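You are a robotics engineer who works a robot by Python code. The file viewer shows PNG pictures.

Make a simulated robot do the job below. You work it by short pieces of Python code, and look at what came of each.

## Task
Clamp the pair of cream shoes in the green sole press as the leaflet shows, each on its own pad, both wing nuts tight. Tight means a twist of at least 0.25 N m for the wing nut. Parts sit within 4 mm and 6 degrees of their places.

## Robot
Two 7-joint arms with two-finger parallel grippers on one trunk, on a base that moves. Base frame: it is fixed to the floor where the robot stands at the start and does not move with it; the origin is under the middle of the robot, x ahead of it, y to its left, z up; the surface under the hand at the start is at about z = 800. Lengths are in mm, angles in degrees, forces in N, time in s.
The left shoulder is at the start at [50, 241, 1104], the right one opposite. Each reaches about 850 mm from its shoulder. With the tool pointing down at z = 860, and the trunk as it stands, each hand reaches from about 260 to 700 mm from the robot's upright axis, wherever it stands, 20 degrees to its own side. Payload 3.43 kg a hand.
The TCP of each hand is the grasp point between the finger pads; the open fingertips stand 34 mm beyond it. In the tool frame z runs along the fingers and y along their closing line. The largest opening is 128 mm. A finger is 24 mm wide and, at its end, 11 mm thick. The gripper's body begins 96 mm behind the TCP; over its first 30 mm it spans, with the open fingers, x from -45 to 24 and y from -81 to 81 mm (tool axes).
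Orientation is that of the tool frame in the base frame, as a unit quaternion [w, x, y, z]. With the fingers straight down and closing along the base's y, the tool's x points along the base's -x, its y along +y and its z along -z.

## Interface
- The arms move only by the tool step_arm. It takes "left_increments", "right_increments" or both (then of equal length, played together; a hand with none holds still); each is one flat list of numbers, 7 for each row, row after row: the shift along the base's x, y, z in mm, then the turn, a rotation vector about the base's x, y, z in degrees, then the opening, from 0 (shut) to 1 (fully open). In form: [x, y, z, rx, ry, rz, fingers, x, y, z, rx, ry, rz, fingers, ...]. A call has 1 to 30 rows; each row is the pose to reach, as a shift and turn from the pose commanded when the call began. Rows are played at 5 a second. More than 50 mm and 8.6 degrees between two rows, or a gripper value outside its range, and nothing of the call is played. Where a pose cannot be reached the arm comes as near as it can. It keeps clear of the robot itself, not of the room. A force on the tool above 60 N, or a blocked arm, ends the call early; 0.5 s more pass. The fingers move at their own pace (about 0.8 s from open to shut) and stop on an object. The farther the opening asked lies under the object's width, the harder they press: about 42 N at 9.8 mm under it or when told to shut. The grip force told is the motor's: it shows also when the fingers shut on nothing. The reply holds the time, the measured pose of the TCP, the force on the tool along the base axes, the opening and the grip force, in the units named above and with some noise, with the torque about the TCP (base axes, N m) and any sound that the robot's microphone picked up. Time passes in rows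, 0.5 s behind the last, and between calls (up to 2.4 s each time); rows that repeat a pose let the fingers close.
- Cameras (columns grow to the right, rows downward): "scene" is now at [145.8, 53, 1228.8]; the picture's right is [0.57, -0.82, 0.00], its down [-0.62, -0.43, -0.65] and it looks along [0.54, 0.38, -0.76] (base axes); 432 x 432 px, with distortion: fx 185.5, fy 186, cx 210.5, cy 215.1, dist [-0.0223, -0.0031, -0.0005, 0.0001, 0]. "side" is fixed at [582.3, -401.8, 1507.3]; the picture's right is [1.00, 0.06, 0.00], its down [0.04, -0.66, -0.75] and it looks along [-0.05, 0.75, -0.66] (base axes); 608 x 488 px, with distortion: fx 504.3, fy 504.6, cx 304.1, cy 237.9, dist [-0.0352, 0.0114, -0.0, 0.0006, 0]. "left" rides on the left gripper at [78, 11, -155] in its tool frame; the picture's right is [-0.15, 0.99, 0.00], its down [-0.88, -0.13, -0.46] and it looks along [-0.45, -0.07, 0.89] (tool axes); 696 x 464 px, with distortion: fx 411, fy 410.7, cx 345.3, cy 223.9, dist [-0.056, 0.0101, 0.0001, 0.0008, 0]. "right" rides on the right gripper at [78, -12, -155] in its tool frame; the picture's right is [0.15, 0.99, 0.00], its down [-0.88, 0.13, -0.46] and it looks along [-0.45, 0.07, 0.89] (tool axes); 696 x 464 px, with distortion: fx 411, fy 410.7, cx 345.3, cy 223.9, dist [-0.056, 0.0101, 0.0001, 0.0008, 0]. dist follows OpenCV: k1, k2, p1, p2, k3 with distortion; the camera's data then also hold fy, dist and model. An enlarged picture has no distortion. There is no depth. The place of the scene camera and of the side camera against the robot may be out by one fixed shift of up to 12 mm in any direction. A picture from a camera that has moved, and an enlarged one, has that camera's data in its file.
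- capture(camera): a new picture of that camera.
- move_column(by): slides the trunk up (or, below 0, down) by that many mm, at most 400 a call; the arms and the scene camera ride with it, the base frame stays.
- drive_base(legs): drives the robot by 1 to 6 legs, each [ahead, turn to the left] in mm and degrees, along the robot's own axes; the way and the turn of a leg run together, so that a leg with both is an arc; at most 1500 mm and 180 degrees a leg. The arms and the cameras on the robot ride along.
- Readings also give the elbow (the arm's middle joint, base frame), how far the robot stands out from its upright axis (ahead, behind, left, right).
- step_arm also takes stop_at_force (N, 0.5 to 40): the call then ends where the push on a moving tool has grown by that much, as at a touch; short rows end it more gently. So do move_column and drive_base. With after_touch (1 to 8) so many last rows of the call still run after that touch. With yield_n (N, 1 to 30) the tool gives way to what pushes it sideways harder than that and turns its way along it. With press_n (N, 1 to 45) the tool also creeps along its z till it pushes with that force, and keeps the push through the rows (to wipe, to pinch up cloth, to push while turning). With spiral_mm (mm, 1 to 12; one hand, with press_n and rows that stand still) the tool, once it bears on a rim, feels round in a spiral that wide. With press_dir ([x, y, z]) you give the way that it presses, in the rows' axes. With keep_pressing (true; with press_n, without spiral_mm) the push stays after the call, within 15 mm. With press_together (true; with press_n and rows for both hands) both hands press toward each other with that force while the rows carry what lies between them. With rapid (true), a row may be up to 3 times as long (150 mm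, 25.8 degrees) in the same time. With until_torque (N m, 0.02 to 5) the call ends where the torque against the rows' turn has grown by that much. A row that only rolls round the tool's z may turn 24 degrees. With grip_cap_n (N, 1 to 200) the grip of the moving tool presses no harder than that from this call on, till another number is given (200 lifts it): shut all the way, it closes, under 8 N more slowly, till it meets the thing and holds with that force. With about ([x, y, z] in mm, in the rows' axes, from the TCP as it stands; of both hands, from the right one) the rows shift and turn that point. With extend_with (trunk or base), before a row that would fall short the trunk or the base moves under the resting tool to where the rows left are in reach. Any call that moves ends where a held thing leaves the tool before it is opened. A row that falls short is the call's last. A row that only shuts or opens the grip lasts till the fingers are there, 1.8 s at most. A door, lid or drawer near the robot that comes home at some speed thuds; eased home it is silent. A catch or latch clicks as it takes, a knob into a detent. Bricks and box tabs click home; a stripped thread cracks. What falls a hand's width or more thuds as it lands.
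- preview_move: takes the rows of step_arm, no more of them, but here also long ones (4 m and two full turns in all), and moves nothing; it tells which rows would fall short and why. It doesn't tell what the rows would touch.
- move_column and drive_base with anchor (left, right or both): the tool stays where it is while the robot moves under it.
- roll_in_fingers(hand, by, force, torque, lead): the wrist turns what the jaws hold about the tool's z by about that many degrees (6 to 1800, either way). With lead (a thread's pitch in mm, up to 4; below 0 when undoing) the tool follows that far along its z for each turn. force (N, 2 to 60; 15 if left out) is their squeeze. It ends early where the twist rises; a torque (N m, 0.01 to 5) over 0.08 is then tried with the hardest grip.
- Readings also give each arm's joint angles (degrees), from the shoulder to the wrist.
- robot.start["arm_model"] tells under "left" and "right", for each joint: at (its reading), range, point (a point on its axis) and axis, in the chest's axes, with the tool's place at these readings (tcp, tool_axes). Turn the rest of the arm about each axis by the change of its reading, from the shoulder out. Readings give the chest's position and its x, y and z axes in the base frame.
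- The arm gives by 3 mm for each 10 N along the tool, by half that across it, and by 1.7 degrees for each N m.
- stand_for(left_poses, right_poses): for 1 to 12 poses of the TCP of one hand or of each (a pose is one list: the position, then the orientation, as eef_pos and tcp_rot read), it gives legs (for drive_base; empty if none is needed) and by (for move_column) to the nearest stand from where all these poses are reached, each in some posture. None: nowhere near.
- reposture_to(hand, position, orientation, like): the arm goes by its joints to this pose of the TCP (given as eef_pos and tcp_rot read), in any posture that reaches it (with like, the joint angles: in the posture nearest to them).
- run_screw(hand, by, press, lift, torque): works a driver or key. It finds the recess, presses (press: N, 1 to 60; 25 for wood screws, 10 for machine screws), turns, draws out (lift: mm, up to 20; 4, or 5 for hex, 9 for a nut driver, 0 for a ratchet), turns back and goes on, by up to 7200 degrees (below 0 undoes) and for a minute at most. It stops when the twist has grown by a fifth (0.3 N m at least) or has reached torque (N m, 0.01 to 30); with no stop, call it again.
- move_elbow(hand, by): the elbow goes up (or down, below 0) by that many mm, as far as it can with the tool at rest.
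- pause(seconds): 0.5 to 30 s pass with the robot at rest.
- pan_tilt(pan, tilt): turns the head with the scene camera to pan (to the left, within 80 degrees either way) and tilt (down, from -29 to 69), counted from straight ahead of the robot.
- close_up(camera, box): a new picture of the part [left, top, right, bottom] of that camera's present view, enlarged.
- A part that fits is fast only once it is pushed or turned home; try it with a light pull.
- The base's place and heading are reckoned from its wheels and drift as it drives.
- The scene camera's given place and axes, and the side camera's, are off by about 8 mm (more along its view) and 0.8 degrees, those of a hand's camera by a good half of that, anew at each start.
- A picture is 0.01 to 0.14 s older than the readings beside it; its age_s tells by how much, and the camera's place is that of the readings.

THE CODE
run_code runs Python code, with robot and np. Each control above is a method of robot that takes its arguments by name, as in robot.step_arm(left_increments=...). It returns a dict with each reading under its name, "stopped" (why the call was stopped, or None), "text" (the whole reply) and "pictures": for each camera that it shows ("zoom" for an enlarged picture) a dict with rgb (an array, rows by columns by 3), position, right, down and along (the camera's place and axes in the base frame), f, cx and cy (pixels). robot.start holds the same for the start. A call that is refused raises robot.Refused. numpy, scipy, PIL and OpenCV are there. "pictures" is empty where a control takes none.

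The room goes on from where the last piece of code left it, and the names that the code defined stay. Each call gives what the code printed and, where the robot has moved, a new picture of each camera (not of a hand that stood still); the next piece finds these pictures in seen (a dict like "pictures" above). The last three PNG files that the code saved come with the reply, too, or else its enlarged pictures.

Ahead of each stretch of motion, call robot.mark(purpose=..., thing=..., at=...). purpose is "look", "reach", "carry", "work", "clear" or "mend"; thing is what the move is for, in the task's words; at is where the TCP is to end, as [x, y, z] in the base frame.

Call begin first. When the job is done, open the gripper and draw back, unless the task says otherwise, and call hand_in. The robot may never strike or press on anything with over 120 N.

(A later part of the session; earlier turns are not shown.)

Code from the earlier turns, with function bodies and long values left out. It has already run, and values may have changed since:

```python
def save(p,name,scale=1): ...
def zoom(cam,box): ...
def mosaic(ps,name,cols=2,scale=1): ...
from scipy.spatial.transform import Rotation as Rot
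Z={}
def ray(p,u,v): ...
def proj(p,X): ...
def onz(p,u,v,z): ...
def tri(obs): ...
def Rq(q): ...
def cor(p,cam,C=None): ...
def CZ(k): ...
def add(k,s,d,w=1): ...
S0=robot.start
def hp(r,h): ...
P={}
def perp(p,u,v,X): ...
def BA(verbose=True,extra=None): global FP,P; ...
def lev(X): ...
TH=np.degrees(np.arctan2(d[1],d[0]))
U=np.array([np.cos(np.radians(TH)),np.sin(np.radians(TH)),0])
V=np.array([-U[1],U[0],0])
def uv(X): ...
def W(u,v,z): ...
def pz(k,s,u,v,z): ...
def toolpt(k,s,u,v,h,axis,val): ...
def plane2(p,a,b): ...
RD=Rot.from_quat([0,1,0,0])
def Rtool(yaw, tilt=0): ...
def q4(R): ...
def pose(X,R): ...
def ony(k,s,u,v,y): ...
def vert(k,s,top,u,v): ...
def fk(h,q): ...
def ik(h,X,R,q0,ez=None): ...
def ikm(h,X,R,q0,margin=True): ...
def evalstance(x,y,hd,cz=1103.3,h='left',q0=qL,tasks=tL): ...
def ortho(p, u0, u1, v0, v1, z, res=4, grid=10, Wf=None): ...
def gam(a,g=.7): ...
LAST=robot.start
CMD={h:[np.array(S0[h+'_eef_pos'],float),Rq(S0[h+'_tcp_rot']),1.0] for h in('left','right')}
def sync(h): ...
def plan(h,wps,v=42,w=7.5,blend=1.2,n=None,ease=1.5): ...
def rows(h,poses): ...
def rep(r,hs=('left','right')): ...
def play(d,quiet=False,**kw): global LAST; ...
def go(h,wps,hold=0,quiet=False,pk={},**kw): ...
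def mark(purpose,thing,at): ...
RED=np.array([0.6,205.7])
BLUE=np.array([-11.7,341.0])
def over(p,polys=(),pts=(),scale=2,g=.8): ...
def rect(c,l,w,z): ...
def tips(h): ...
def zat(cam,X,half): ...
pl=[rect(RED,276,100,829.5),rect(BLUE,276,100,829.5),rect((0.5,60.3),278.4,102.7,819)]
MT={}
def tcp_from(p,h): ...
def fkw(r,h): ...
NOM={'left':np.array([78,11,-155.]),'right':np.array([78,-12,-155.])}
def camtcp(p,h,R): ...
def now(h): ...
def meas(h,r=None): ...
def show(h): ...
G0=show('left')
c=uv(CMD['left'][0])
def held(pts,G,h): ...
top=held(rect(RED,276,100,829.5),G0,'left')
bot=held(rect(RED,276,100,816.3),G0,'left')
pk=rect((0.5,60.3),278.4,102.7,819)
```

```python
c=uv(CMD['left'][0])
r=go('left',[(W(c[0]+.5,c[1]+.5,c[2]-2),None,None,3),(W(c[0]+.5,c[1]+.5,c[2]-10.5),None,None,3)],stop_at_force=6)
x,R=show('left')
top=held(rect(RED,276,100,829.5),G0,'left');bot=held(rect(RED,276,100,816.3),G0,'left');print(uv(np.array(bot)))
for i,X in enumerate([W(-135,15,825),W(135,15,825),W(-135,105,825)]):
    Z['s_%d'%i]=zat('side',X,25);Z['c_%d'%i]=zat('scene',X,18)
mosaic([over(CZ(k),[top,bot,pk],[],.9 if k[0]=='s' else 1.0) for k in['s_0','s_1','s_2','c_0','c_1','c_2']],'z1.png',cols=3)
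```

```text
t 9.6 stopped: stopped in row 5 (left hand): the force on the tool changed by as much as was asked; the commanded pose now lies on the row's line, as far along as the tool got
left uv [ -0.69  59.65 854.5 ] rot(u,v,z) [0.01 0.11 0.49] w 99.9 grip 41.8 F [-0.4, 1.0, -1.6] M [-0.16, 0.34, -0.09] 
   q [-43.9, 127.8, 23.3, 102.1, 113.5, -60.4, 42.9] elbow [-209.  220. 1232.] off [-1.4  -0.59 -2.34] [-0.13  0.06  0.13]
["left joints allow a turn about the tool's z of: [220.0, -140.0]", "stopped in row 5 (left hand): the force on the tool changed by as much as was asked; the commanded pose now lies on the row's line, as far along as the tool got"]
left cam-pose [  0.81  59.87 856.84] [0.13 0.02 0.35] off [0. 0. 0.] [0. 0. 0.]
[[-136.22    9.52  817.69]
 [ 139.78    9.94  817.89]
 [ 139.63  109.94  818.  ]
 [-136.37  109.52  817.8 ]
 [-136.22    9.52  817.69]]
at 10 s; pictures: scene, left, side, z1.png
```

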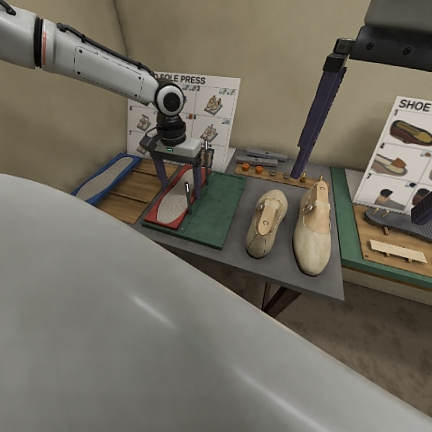

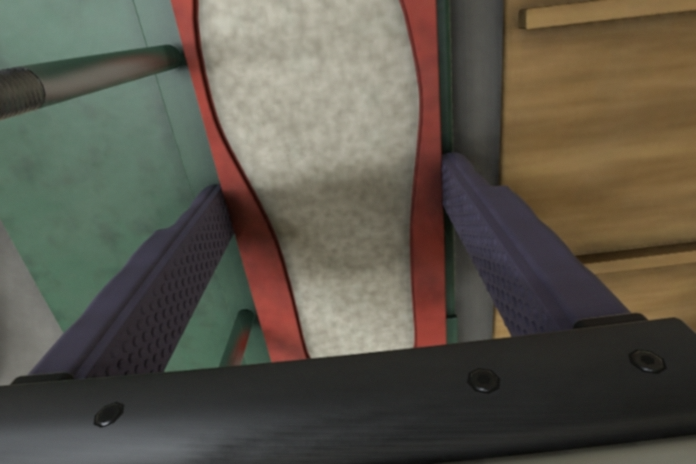

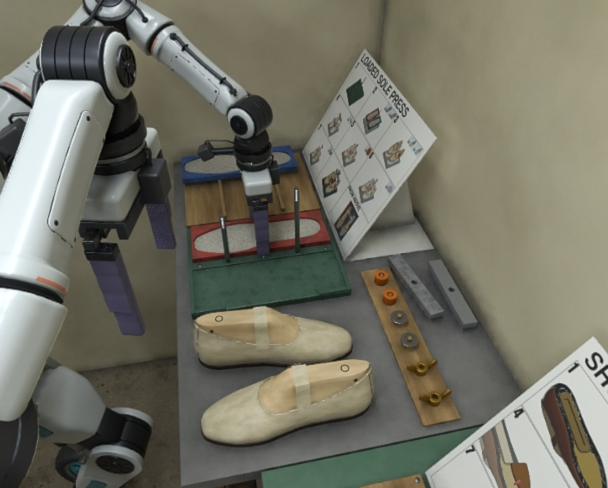

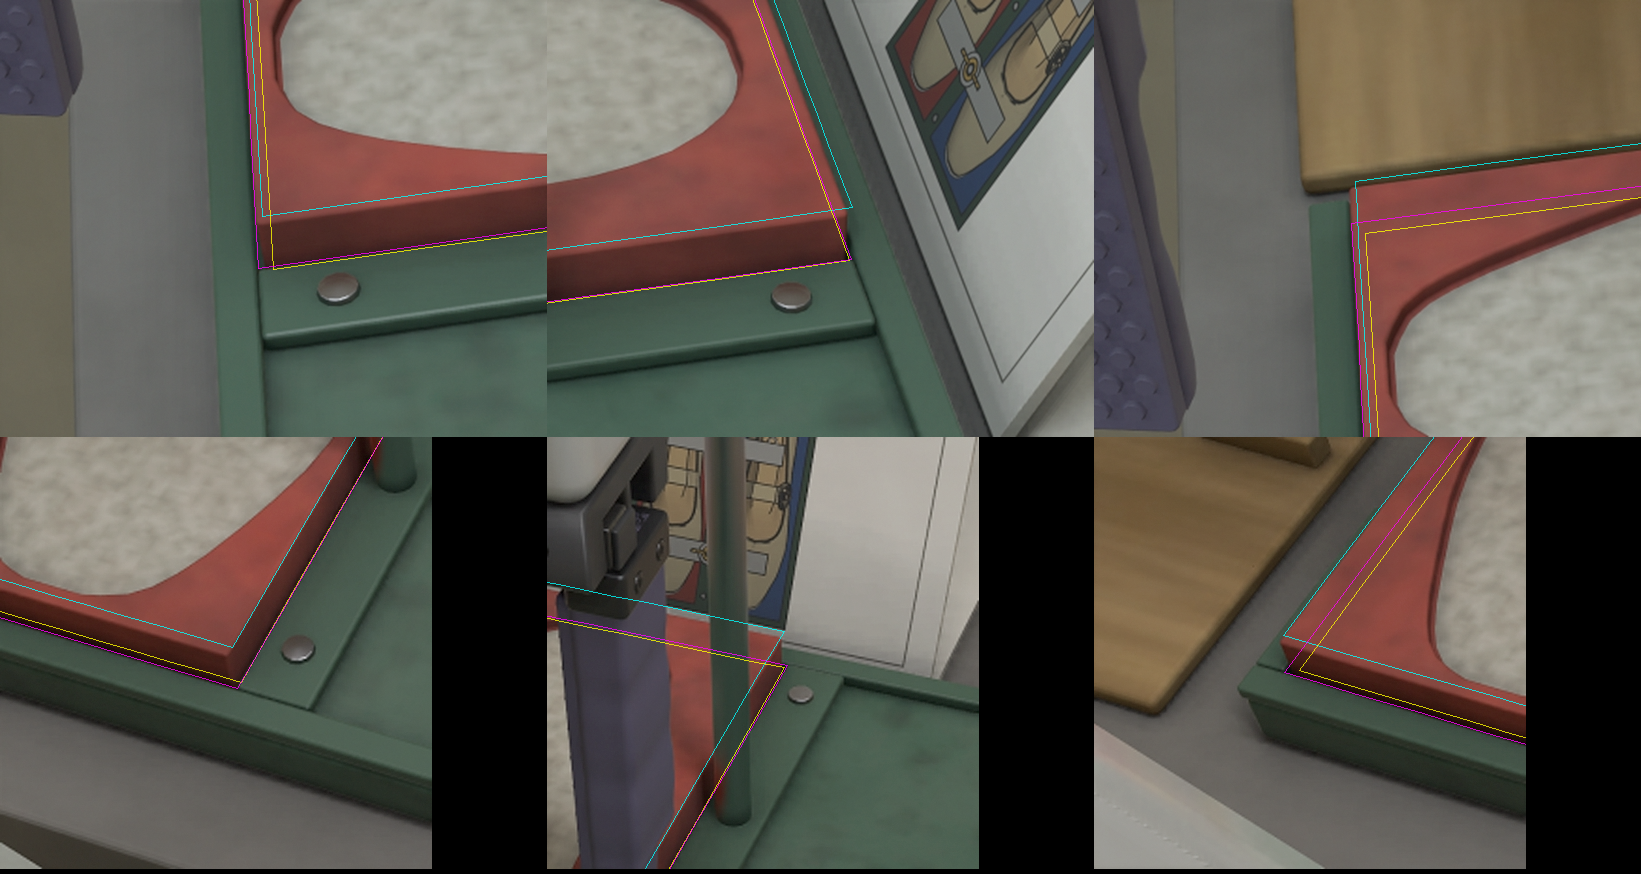

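```python
def simpath(h,poses,q=None,r=None):
    r=r or LAST;q=np.array(r[h+'_joint angles'] if q is None else q,float);A=np.array(r['chest axes']).T;o=np.array(r['chest position']);RA=Rot.from_matrix(A);out=[]
    for X,R,g in poses:
        q,e,el=ik(h,A.T@(X-o),RA.inv()*R,q);out.append((q,e,uv(o+A@el)))
    return out
a=plan('left',[(W(0,62,890),None,.86),(W(*BLUE,890),Rtool(TH)),(W(*BLUE,856),)])
for (q,e,el),p in zip(simpath('left',a),a): print(uv(p[0]).round(0),q.round(0),round(e,1),el.round(0))
print(robot.preview_move(left_increments=rows('left',a))['text'])
```

```text
[  0.  61. 871.] [-42. 127.  24. 102. 114. -63.  42.] 0.0 [-214.  227. 1236.]
[ -1.  81. 890.] [-37. 126.  21. 101. 116. -66.  39.] 0.0 [-229.  238. 1242.]
[ -2. 120. 890.] [-33. 120.  17. 100. 113. -69.  34.] 0.0 [-248.  260. 1228.]
[ -4. 160. 890.] [-28. 115.  14.  98. 110. -72.  29.] 0.0 [-266.  280. 1212.]
[ -6. 201. 890.] [-23. 110.  10.  95. 107. -76.  23.] 0.0 [-282.  296. 1195.]
[ -8. 241. 890.] [-17. 106.   6.  90. 105. -79.  17.] 0.0 [-296.  307. 1180.]
[ -9. 281. 890.] [-11. 103.   1.  85. 104. -81.  10.] 0.0 [-305.  313. 1169.]
[-11. 320. 890.] [ -8. 102.  -3.  79. 104. -82.   3.] 0.0 [-309.  316. 1164.]
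[-12. 341. 871.] [-10. 100.  -2.  75. 103. -80.  -1.] 0.0 [-308.  318. 1153.]
[-12. 341. 856.] [-13.  99.  -1.  75. 103. -79.  -1.] 0.0 [-306.  318. 1147.]
every row is in reach
at 10 s; pictures: scene, side
```

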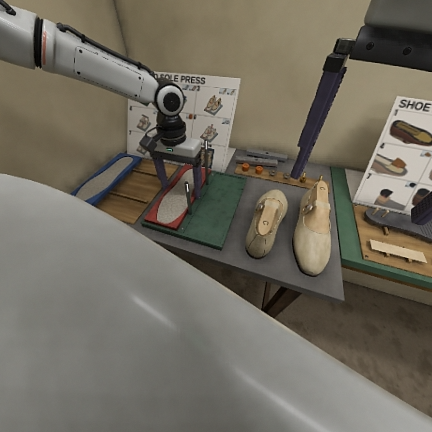

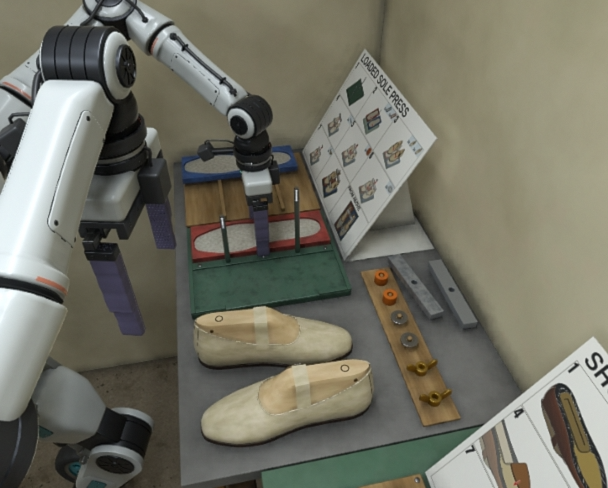

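```python
def meas(h,r=None):
    x,R=now(h);p,R2,w=hp(LAST,h);return (x+p)/2,Rot.concatenate([R,R2]).mean(),w
def trim(h,k=.5):
    p,R,w=meas(h);CMD[h][0]=CMD[h][0]+k*(p-CMD[h][0]);CMD[h][1]=Rot.from_rotvec(k*(R*CMD[h][1].inv()).as_rotvec())*CMD[h][1]
def show(h):
    x,R,_=meas(h);e=(R*Rtool(TH).inv()).as_rotvec(degrees=True);print(h,'mean pose',uv(x),np.array([e@U,e@V,e[2]]),'off',uv(x)-uv(CMD[h][0]),(R*CMD[h][1].inv()).as_rotvec(degrees=True));return x,R
sync('left');c=uv(CMD['left'][0])
mark('clear','red pad',W(c[0],c[1],888))
r=go('left',[(None,None,.86)],quiet=True)
mark('reach','blue pad',W(*BLUE,856.3))
r=go('left',[(W(c[0],c[1],890),None,.86,20),(W(*BLUE,890),Rtool(TH),None,40),(W(*BLUE,874),None,None,14)])
show('left')
Z['s_1']=zat('side',W(-10,341,850),55);Z['c_1']=zat('scene',W(-10,341,850),35);Z['l_1']=zoom('left',[100,0,696,400])
pl=[rect(BLUE,276,100,829.5),rect((0.5,60.3),276,100,829)]
mosaic([over(CZ('l_1'),pl,tips('left'),1),over(CZ('s_1'),pl,tips('left'),1),over(CZ('c_1'),pl,tips('left'),1)],'z1.png',cols=2)
```

```text
t 13.7 stopped: None
left uv [-12.11 341.32 873.9 ] rot(u,v,z) [-0.34  0.04  0.02] w 109.5 grip 0.0 F [-1.0, 0.5, -0.1] M [0.01, 0.0, -0.01] 
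   q [-10.2, 96.7, 2.2, 74.5, 98.9, -84.2, -0.5] elbow [-311.  320. 1136.] off [-0.48  0.2  -0.1 ] [-0.34 -0.04  0.02]
["left joints allow a turn about the tool's z of: [170.0, -200.0]"]
left mean pose [-11.27 341.52 874.27] [-0.29  0.1  -0.08] off [0.43 0.52 0.27] [-0.31  0.02 -0.08]
at 14 s; pictures: scene, left, side, z1.png
```

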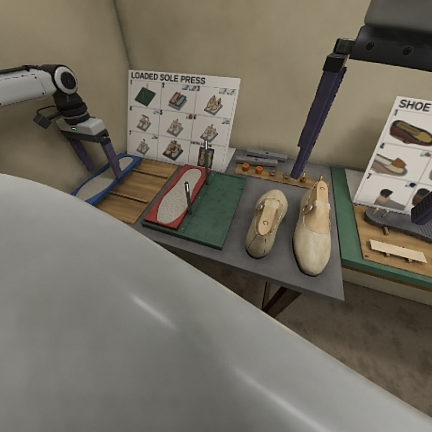

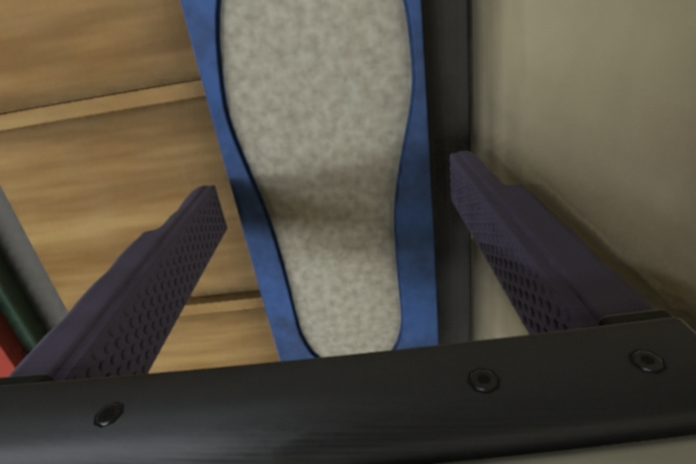

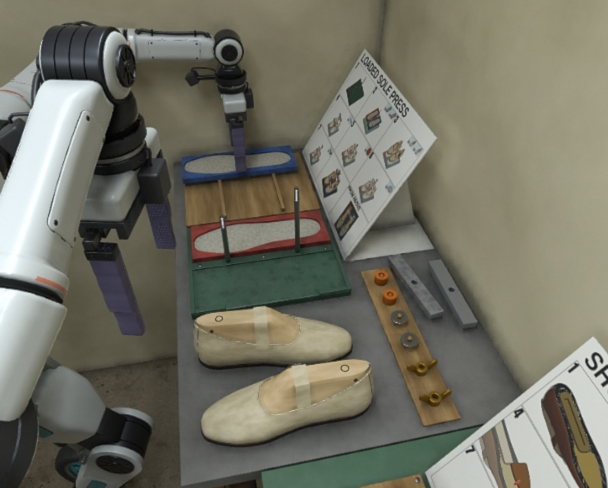

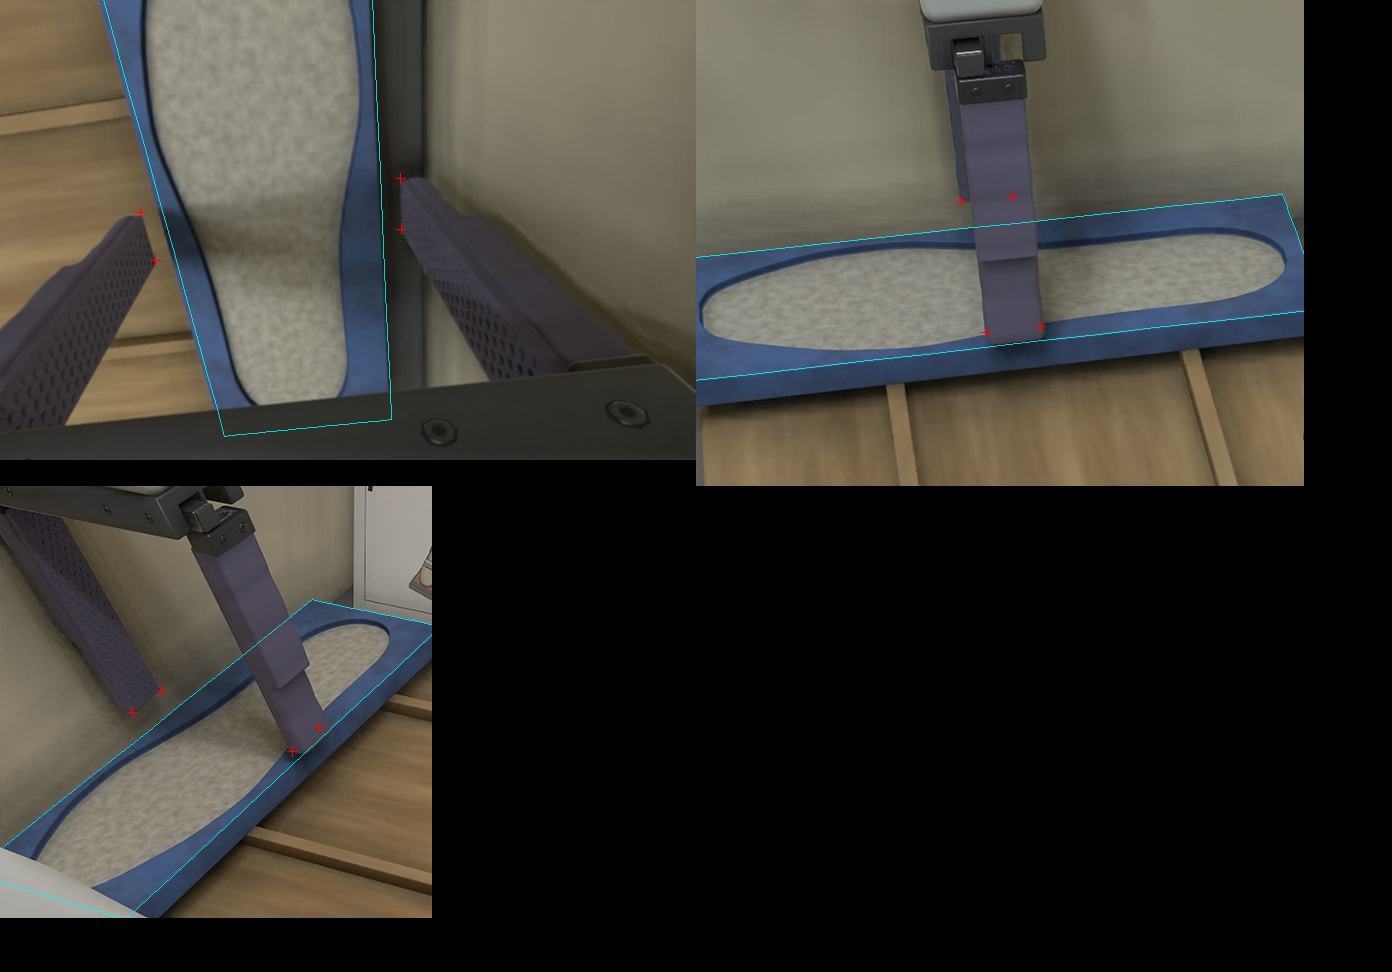

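```python
trim('left')
r=go('left',[(W(BLUE[0],BLUE[1]-.3,856.3),Rtool(TH),.85,12)],quiet=True)
r=go('left',[(None,None,.6)],hold=1)
G1=show('left');c=uv(CMD['left'][0])
assert 97<r['left_gripper_width']<102
du,dv=0.5-BLUE[0],-60.3-uv(G1[0])[1]
tu,tv=c[0]+du,c[1]+dv
mark('carry','blue pad',W(tu,tv,c[2]-1))
a=plan('left',[(W(c[0],c[1]-3,c[2]+30),None,None,20),(W(tu,115,1040),None,None,40),(W(tu,-70,1040),None,None,38),(W(tu,-66,905),None,None,35),(W(tu,tv,c[2]+8),None,None,16)])
t=robot.preview_move(left_increments=rows('left',a))['text'];print(len(a),t)
if t.startswith('every'):
    r=play({'left':a+[a[-1]]});x,R=show('left')
    def held(pts,G,h): 
        x,R,_=meas(h);return [x+(R*G[1].inv()).apply(np.array(X)-G[0]) for X in pts]
    BL=(BLUE[0],uv(G1[0])[1])
    top=held(rect(BL,276,100,829.5),G1,'left');bot=held(rect(BL,276,100,816.3),G1,'left');print(uv(np.array(bot)))
    pk=rect((0.5,-60.3),278.4,102.7,819)
    def padlook():
        for i,X in enumerate([W(-135,-105,825),W(135,-105,825),W(-135,-15,825)]):
            Z['s_%d'%i]=zat('side',X,25);Z['c_%d'%i]=zat('scene',X,18)
        mosaic([over(CZ(k),[top,bot,pk],[],1 if k[0]=='s' else 1.12) for k in['s_0','s_1','s_2','c_0','c_1','c_2']],'z1.png',cols=3)
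    padlook()
```

```text
t 16.4 stopped: None
left uv [-12.76 340.04 855.5 ] rot(u,v,z) [-0.45  0.06 -0.1 ] w 99.7 grip 42.1 F [-1.7, -0.6, 2.3] M [-0.12, -0.41, -0.07] 
   q [-12.4, 95.8, 2.5, 74.9, 98.5, -82.0, -0.4] elbow [-309.  319. 1131.] off [-0.85 -0.91 -0.8 ] [-0.45 -0.06 -0.1 ]
["left joints allow a turn about the tool's z of: [170.0, -200.0]"]
left mean pose [-12.28 340.73 856.25] [-0.41  0.06 -0.2 ] off [-0.58  0.03 -0.05] [-0.41 -0.05 -0.2 ]
21 every row is in reach
t 21.0 stopped: None
left uv [  0.46 -60.84 862.9 ] rot(u,v,z) [-0.21  0.14 -0.1 ] w 99.7 grip 42.0 F [-0.3, 0.1, -3.3] M [0.01, 0.01, -0.02] 
   q [-57.8, 138.5, 44.0, 99.8, 111.7, -64.6, 58.4] elbow [-156.  162. 1218.] off [ 0.09 -0.5  -1.4 ] [-0.24  0.08 -0.1 ]
["left joints allow a turn about the tool's z of: [230.0, -120.0]"]
left mean pose [  0.59 -60.36 863.76] [-0.16  0.11 -0.14] off [ 0.09 -0.02 -0.54] [-0.19  0.07 -0.14]
[[-136.81 -110.34  823.72]
 [ 139.19 -110.03  823.45]
 [ 139.08  -10.03  823.89]
 [-136.92  -10.34  824.15]
 [-136.81 -110.34  823.72]]
at 21 s; pictures: scene, left, side, z1.png
```

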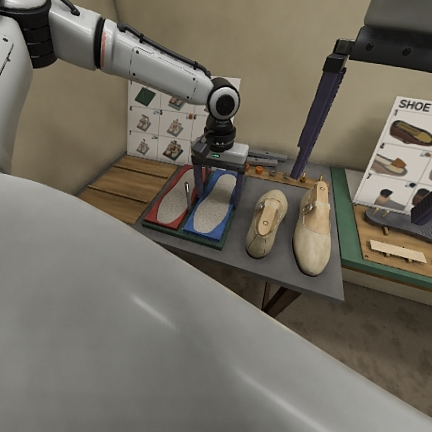

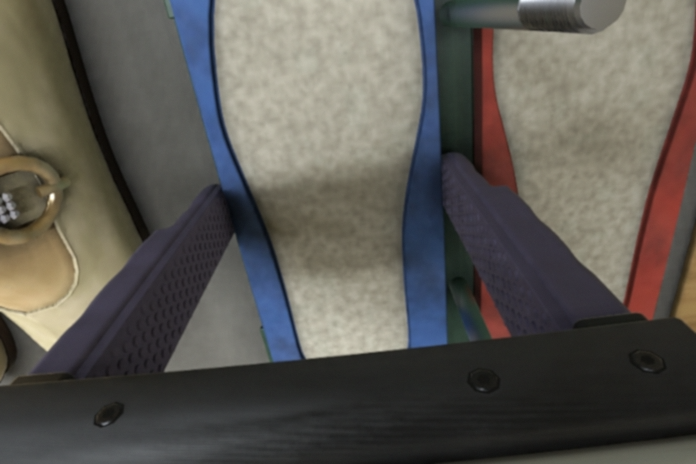

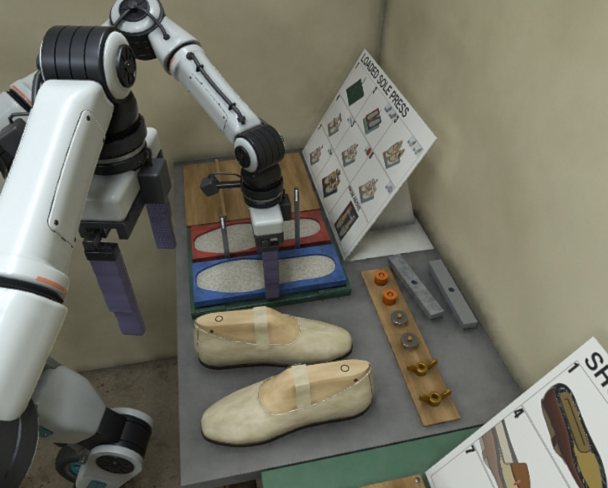

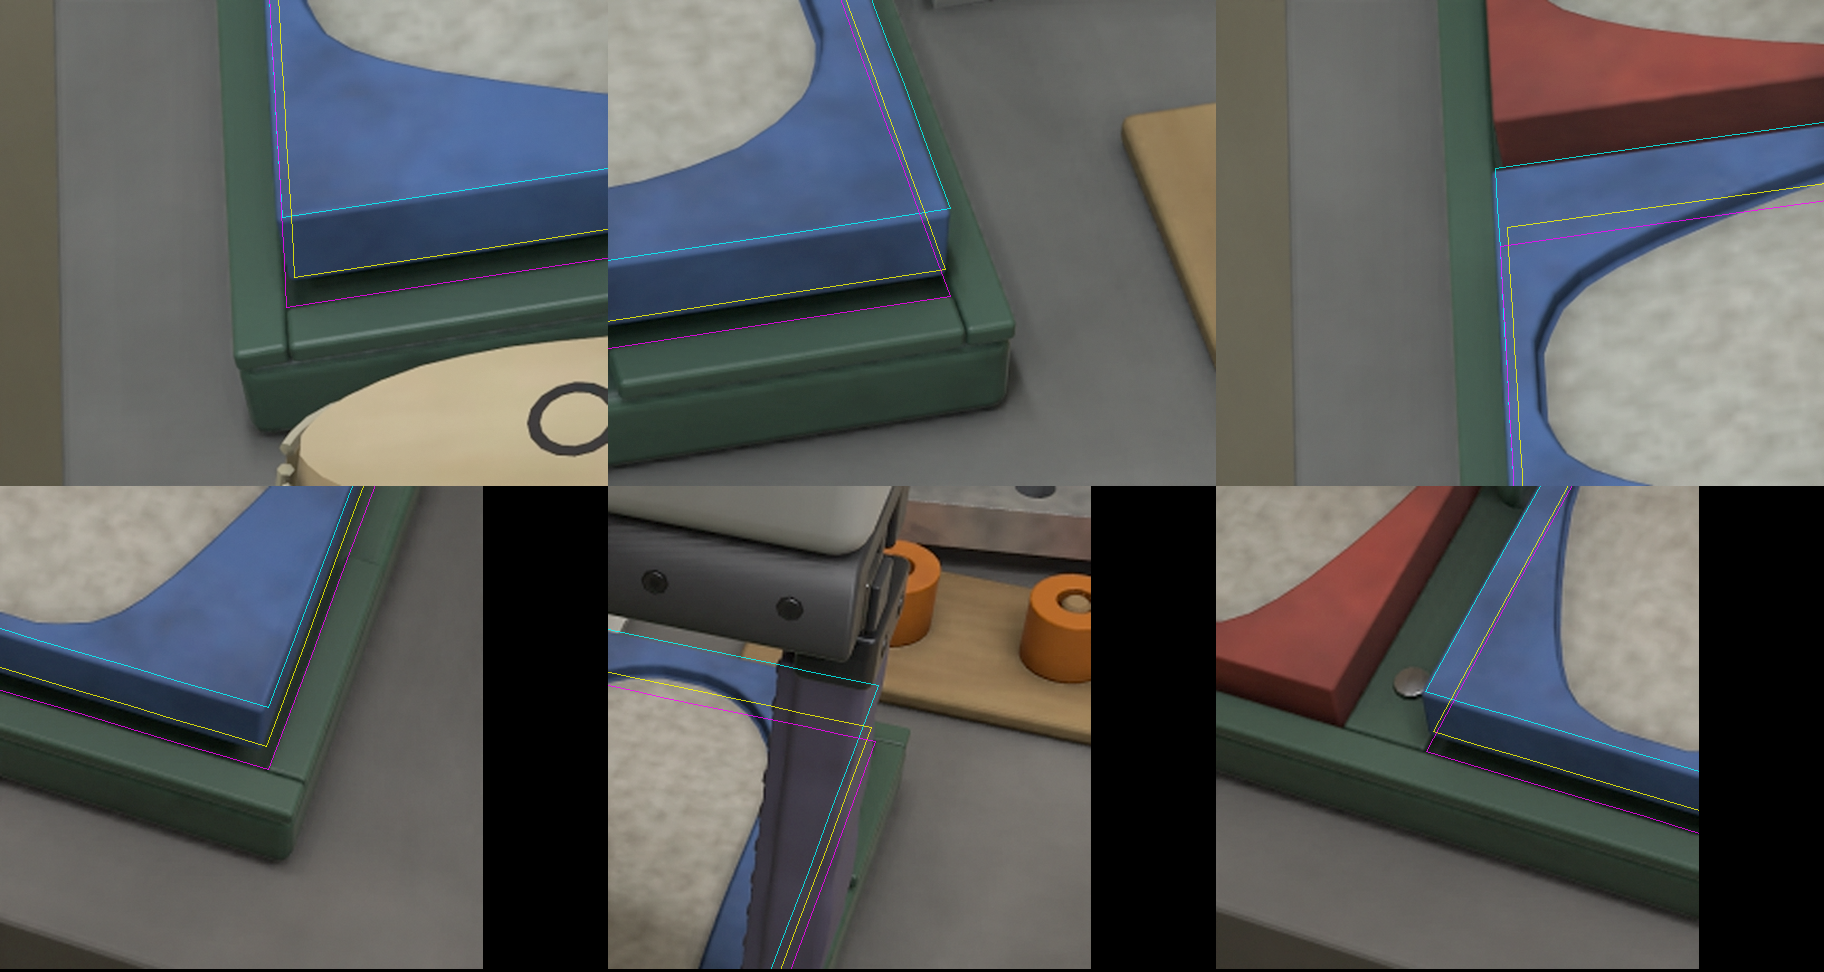

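```python
c=uv(CMD['left'][0])
r=go('left',[(W(c[0],c[1],c[2]-11.5),None,None,3)],stop_at_force=6)
x,R=show('left')
top=rect((0.5,-60.3),276,100,829);bot=rect((0.5,-60.3),276,100,819)
padlook()
```

```text
t 22.8 stopped: stopped in row 6 (left hand): the force on the tool changed by as much as was asked; the commanded pose now lies on the row's line, as far along as the tool got
left uv [ -0.71 -59.81 854.8 ] rot(u,v,z) [-0.23  0.03 -0.1 ] w 99.7 grip 42.1 F [0.5, 0.5, 0.5] M [-0.27, 0.46, -0.08] 
   q [-58.6, 138.6, 43.6, 99.7, 111.1, -63.5, 58.5] elbow [-156.  162. 1217.] off [-1.27 -0.15 -1.05] [0.07 0.   0.09]
["left joints allow a turn about the tool's z of: [230.0, -120.0]", "stopped in row 6 (left hand): the force on the tool changed by as much as was asked; the commanded pose now lies on the row's line, as far along as the tool got"]
left mean pose [  0.55 -59.98 855.85] [-0.3   0.05 -0.19] off [0. 0. 0.] [0. 0. 0.]
at 23 s; pictures: scene, left, side, z1.png
```

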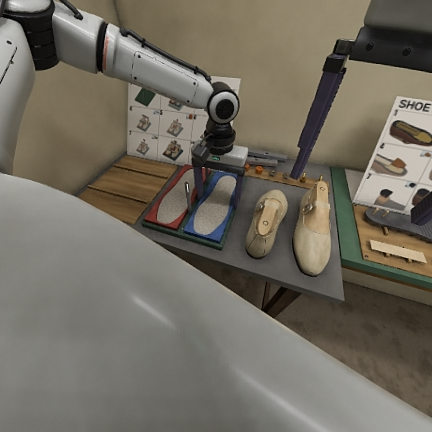

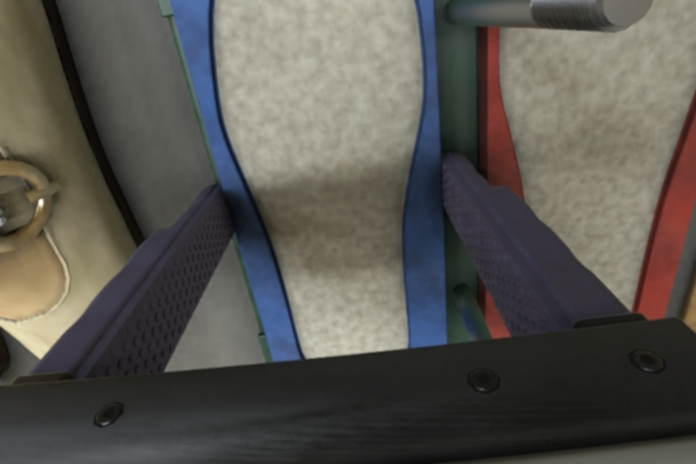

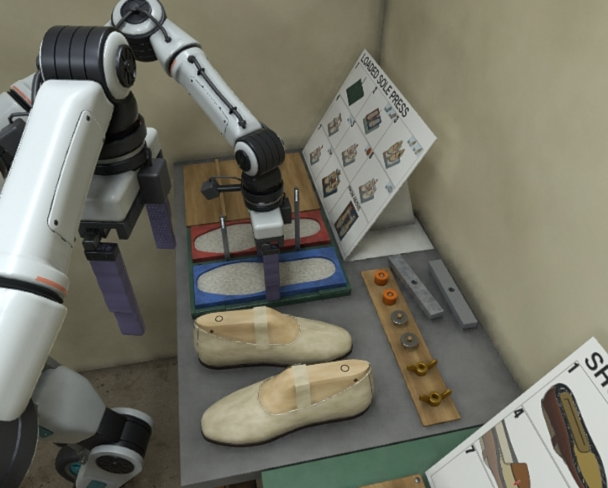

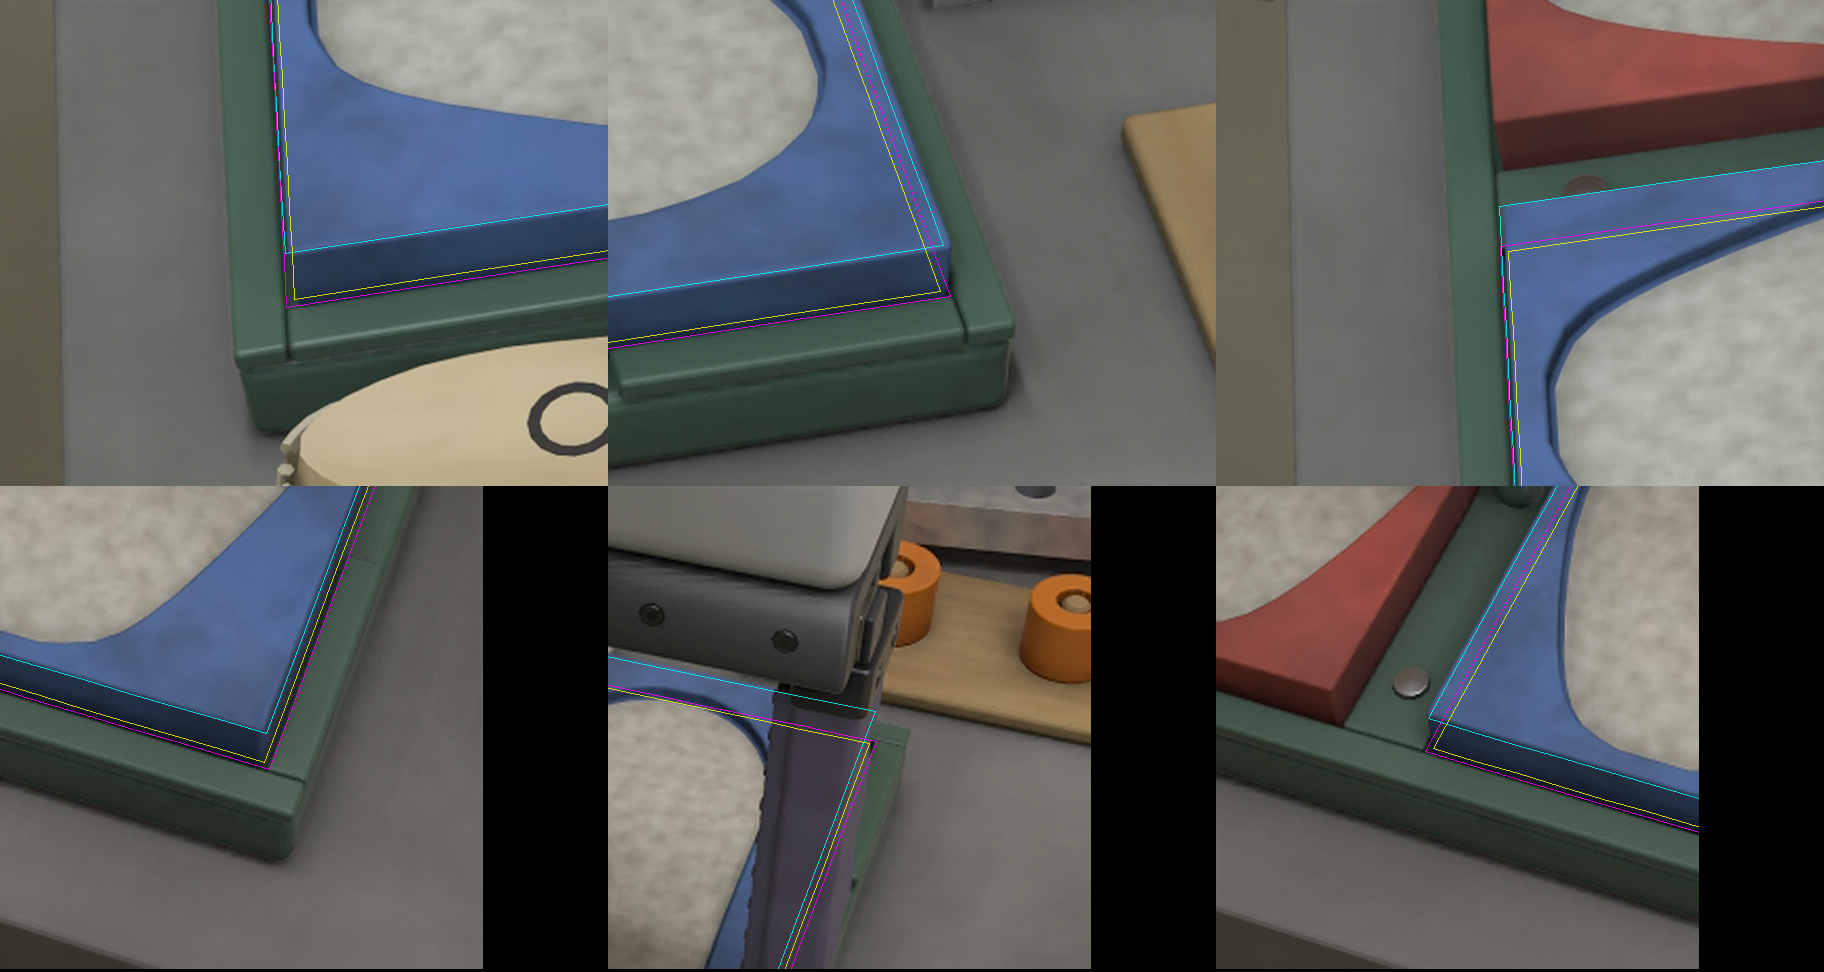

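```python
def Rface(az,tilt):  # camera side behind, fingers leaning toward azimuth az (base frame)
    return Rot.from_euler('z',az,degrees=True)*Rot.from_euler('y',-tilt,degrees=True)*RD
ST=(150,47,35);Rb=Rot.from_euler('z',ST[2],degrees=True);ob=np.array([ST[0],ST[1],0])
PK=np.array([365,275,1075.]);RPK=Rface(-75,22)
c=uv(CMD['left'][0])
a=plan('left',[(W(c[0],c[1],890),None,.86,20),(W(c[0]-5,c[1],1030),None,None,42),(PK,RPK)])
sp=simpath('left',a)
for (q,e,el),p in list(zip(sp,a))[::2]+[(sp[-1],a[-1])]: print(uv(p[0]).round(0),q.round(0),round(e,1),el.round(0))
x,R,pts=fk('left',sp[-1][0])
print('after drive: elbow',uv(ob+Rb.apply(pts[3]+[0,0,1103])),'wrist',uv(ob+Rb.apply(pts[5]+[0,0,1103])),'tcp',uv(ob+Rb.apply(PK)),'cam',uv(ob+Rb.apply(PK+RPK.apply(NOM['left']))))
Rc=(Rb*RPK*MT['left'][1]).as_matrix();pp=dict(S0['pictures']['left']);pp.update(position=ob+Rb.apply(PK+RPK.apply(NOM['left'])),right=Rc[:,0],down=Rc[:,1],along=Rc[:,2])
print(proj(pp,[P['st1'],P['st2'],W(68,0,1000),W(-130,60,830),W(130,60,830),W(-130,-60,830),W(130,-60,830)]))
print(robot.preview_move(left_increments=rows('left',a))['text'],len(a))
def Rlean(yaw,deg,about): return Rot.from_rotvec(about*np.radians(deg))*Rtool(yaw)
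for nm,X,R,j7 in [('shoeA',W(-65,-208,860),Rtool(TH-180),110),('shoeB',W(45,-330,860),Rtool(TH),-100),('red',W(58,61,885),Rtool(TH),-90),('redUp',W(58,61,1050),Rtool(TH),-90),('bar1',W(265,-133,842),Rlean(TH-81,15,U),-30),('bar2',W(316,-161,840),Rtool(TH-90,18),-30),('st2bar',W(68,-8,1030),Rlean(TH-90,15,U),0),('st1bar',W(-70,0,930),Rtool(TH-90),0),('sp1',W(211,-100,840),Rtool(TH),-110),('n2',W(211,-356,840),Rtool(TH),-120)]:
    q0=np.array([90,15,-80,85,-90,95,j7.__float__()]);o=ob+[0,0,1103]
    q,e,el=ikm('right',Rb.inv().apply(X-o),Rb.inv()*R,q0);print('%-7s'%nm,q.round(0),round(e,1),uv(o+Rb.apply(el)).round(0))
```

```text
[  1. -60. 864.] [-58. 138.  44. 100. 112. -65.  58.] 0.0 [-160.  165. 1220.]
[ -0. -60. 915.] [-49. 141.  40.  99. 120. -67.  54.] 0.0 [-177.  160. 1256.]
[ -3. -60. 997.] [-39. 142.  41.  95. 128. -76.  50.] 0.0 [-202.  159. 1290.]
[ -14.  -56. 1034.] [-33. 141.  40.  97. 131. -78.  41.] 0.0 [-224.  170. 1305.]
[ -29.  -49. 1041.] [-26. 138.  36. 102. 132. -75.  27.] 0.0 [-247.  191. 1310.]
[ -44.  -42. 1049.] [-21. 134.  33. 107. 133. -73.  12.] 0.0 [-266.  214. 1306.]
[ -59.  -36. 1056.] [-17. 128.  33. 110. 133. -74.  -1.] 0.0 [-280.  239. 1291.]
[ -75.  -29. 1063.] [-15. 122.  35. 112. 132. -77. -15.] 0.0 [-289.  262. 1267.]
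[ -90.  -22. 1070.] [-15. 116.  38. 113. 132. -81. -28.] 0.0 [-293.  281. 1241.]
[-100.  -17. 1075.] [-15. 112.  40. 113. 133. -84. -37.] 0.0 [-295.  290. 1225.]
[-100.  -17. 1075.] [-15. 112.  40. 113. 133. -84. -37.] 0.0 [-295.  290. 1225.]
after drive: elbow [-453.94  341.95 1224.49] wrist [-169.2   273.96 1293.16] tcp [-118.9   201.17 1075.  ] cam [-185.06  314.06 1189.49]
[[289.78 250.68]
 [408.84 312.55]
 [412.19 333.49]
 [261.05 124.3 ]
 [457.82 197.68]
 [229.03 198.65]
 [405.49 250.42]]
every row is in reach 19
shoeA   [ 93.  40. -94. 139. -91.  87. 119.] 0.0 [  61. -480. 1113.]
shoeB   [  81.   71.  -82.  131.  -92.   92. -100.] 0.0 [ -28. -622. 1088.]
red     [ 93.  -6. -91.  63. -87.  90. -91.] 0.0 [  33. -239. 1119.]
redUp   [108. -11. -80.  50. -81. 106. -97.] 0.0 [   5. -222. 1199.]
bar1    [ 80.  29. -77.  63. -93.  81. -46.] 0.0 [  69. -422. 1057.]
bar2    [  86.   27.  -90.   66. -109.   78.  -29.] 0.0 [  73. -408. 1082.]
st2bar  [ 96.  15. -69.  87. -86.  97.   4.] 0.0 [  68. -346. 1142.]
st1bar  [ 98.   2. -86.  98. -82.  93.  27.] 0.0 [  48. -276. 1148.]
sp1     [  83.   19.  -83.   65.  -98.   92. -114.] 0.0 [  71. -366. 1069.]
n2      [  82.   61.  -84.   93.  -94.   89. -128.] 0.0 [  10. -580. 1082.]
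at 23 s; pictures: scene, side
```

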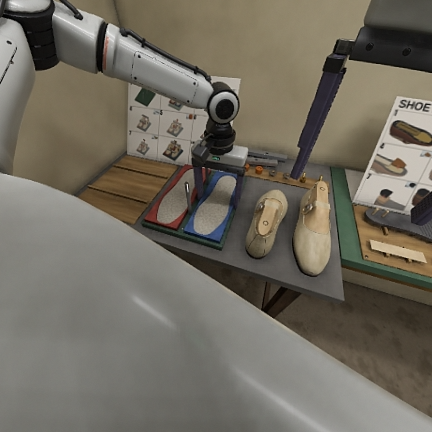

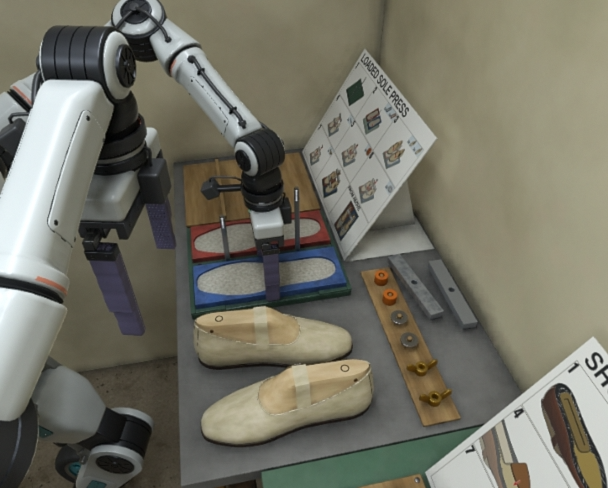

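```python
PK=np.array([370,268,1085.]);RPK=Rface(-75,26)
mark('clear','blue pad',PK)
r=go('left',[(None,None,.86)],quiet=True)
c=uv(CMD['left'][0])
r=go('left',[(W(c[0],c[1],890),None,.86,20),(W(c[0]-5,c[1],1030),None,None,42),(PK,RPK,1)])
print(r['stands out'])
el=np.array(r['left_elbow']);print('elbow after drive',uv(ob+Rb.apply(el)))
```

```text
t 27.8 stopped: None
left uv [ -97.66  -25.5  1083.7 ] rot(u,v,z) [-20.1  -20.51 -87.96] w 127.9 grip 0.1 F [1.1, 1.0, 0.8] M [0.0, 0.01, -0.01] 
   q [-36.8, 106.1, 66.9, 112.9, 128.5, -88.5, -31.9] elbow [-273.  298. 1184.] off [-0.3 -0.1 -1.3] [ 0.13 -0.14  0.22]
["left joints allow a turn about the tool's z of: [140.0, -210.0]"]
[449.0, 280.0, 600.0, 330.0]
elbow after drive [-441.    360.46 1184.1 ]
at 28 s; pictures: scene, left, side
```

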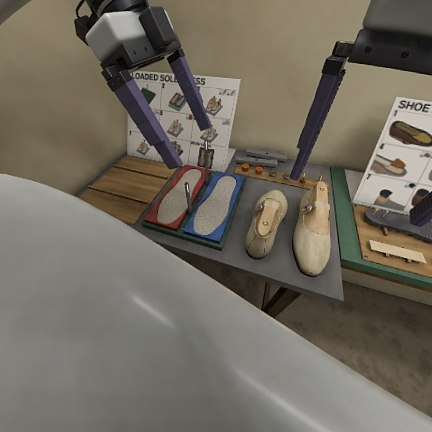

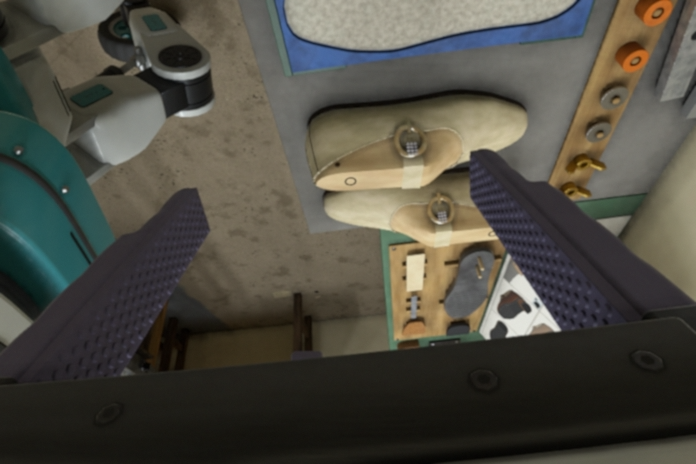

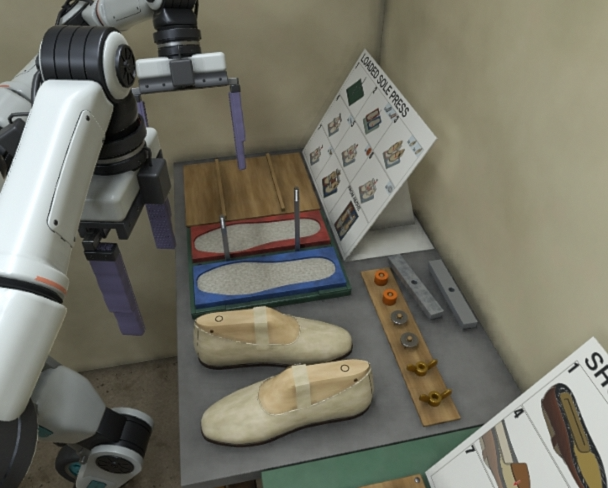

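```python
Z['l_body']=zoom('left',[0,0,330,330]);save(Z['l_body'],'z1.png',1.5)
Z['l_sh2']=zoom('left',[295,80,540,250]);save(Z['l_sh2'],'z2.png',2)
Z['l_rack2']=zoom('left',[540,0,696,210])
Z['s_pads2']=zoom('side',[180,200,360,325]);Z['c_pads2']=zoom('scene',[138,155,250,255])
p=cor(seen['left'],'left')
for (u,v) in [(113,238),(88,178),(50,133),(30,120),(213,100),(160,130)]:
    o,d=ray(p,u,v);print((u,v),[(o+d*(y-o[1])/d[1]).round(0) for y in(100,0,-100,-170)])
```

```text
(113, 238) [array([208., 100., 976.]), array([161.,   0., 905.]), array([ 114., -100.,  835.]), array([  81., -170.,  785.])]
(88, 178) [array([167., 100., 908.]), array([107.,  -0., 815.]), array([  46., -100.,  722.]), array([   4., -170.,  657.])]
(50, 133) [array([112., 100., 849.]), array([ 33.,   0., 736.]), array([ -47., -100.,  622.]), array([-102., -170.,  543.])]
(30, 120) [array([ 85., 100., 830.]), array([ -3.,   0., 711.]), array([ -91., -100.,  592.]), array([-152., -170.,  508.])]
(213, 100) [array([264., 100., 777.]), array([236.,   0., 639.]), array([ 208., -100.,  502.]), array([ 188., -170.,  406.])]
(160, 130) [array([217., 100., 835.]), array([173.,   0., 717.]), array([ 129., -100.,  599.]), array([  99., -170.,  517.])]
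at 28 s; pictures: z1.png, z2.png
```

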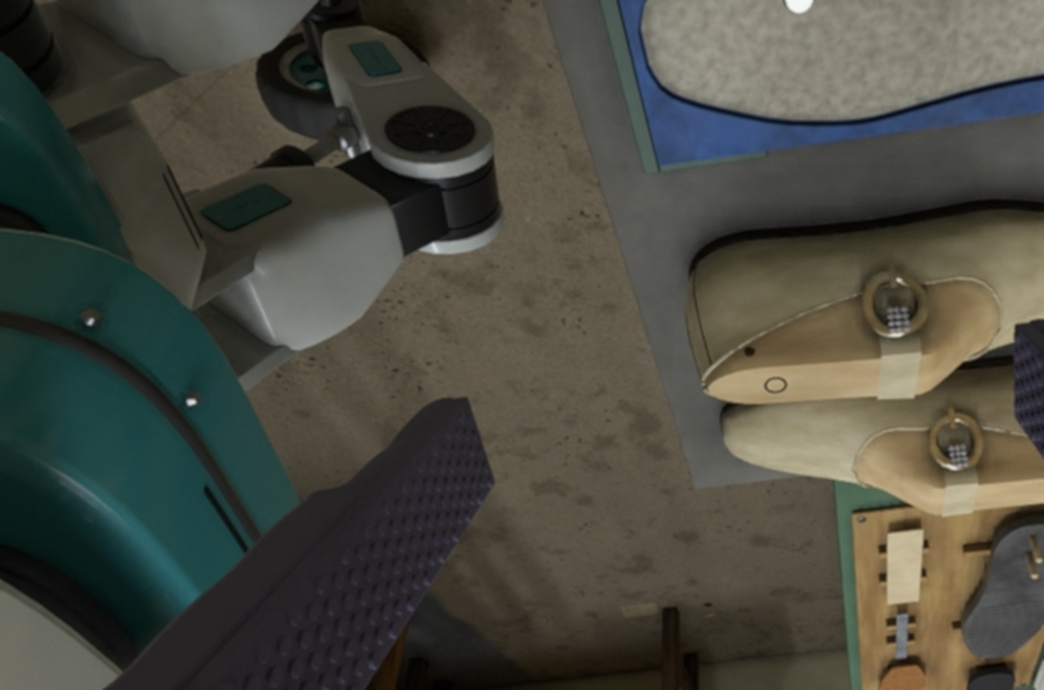

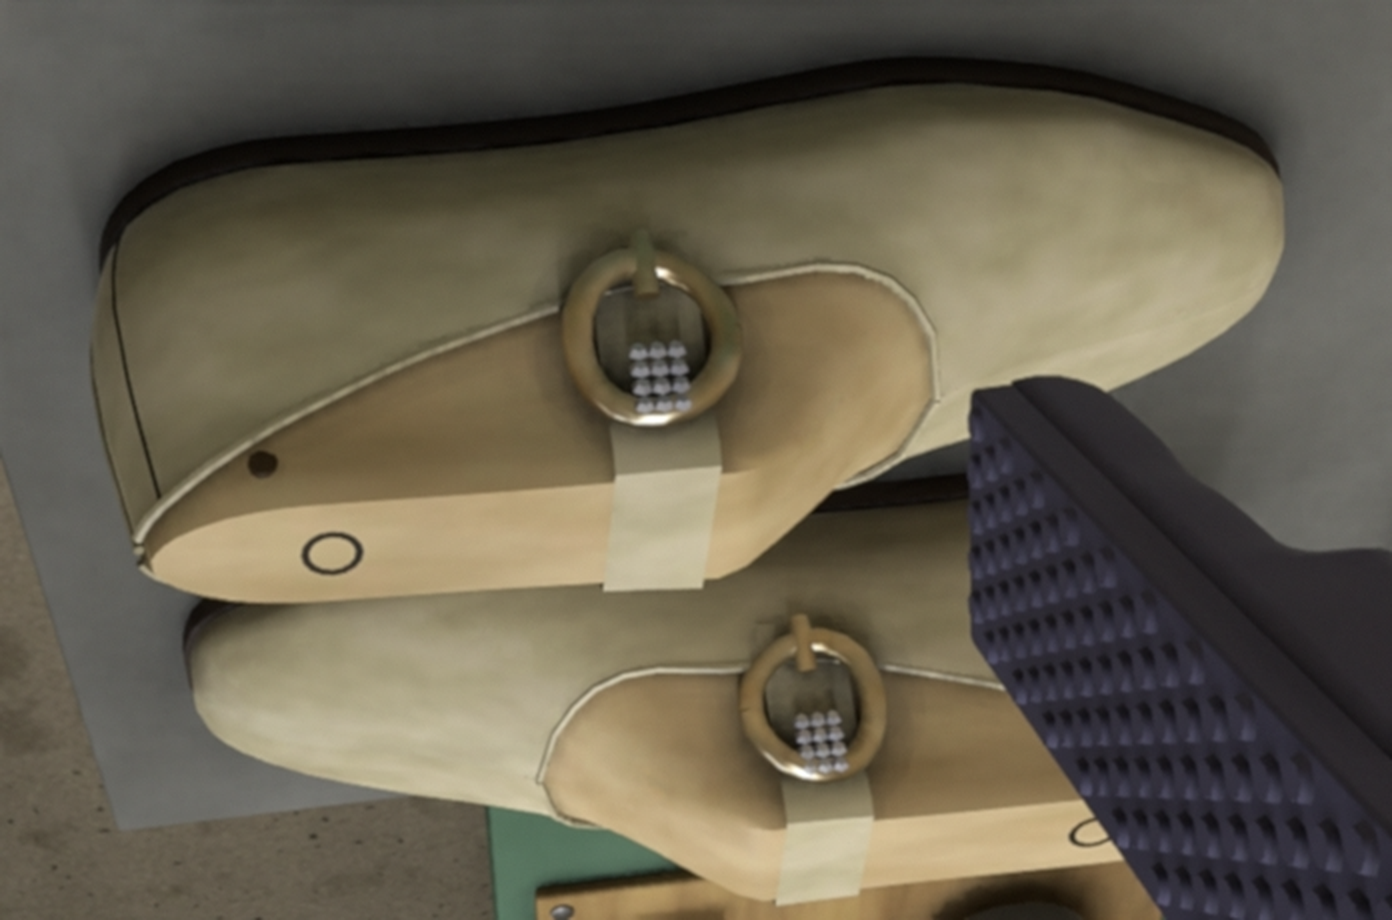

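```python
def outline_recess(p,c,z,col):
    res=5;u0,u1,v0,v1=c[0]-137,c[0]+137,c[1]-49,c[1]+49
    a=ortho(p,u0,u1,v0,v1,z,res,0).astype(float)
    m=(np.abs(a[...,0]-a[...,2])/(a.sum(2)+1)<.12).astype(np.uint8)
    return a.astype(np.uint8),m
o1=[gam(ortho(CZ(k),-145,145,-115,115,829,3.6)) for k in('s_pads2','c_pads2')]
mosaic(o1,'z1.png')
o2=[gam(ortho(CZ(k),-160,140,-385,-160,800,2.7,20)) for k in('s_shoes','c_shoes','r_shoes','l_sh2')]
mosaic(o2[:3],'z2.png',cols=3);mosaic([o2[3],gam(ortho(CZ('l_shoes'),-160,140,-385,-160,800,2.7,20))],'z3.png')
```

```text
at 28 s; pictures: z1.png, z2.png, z3.png
```

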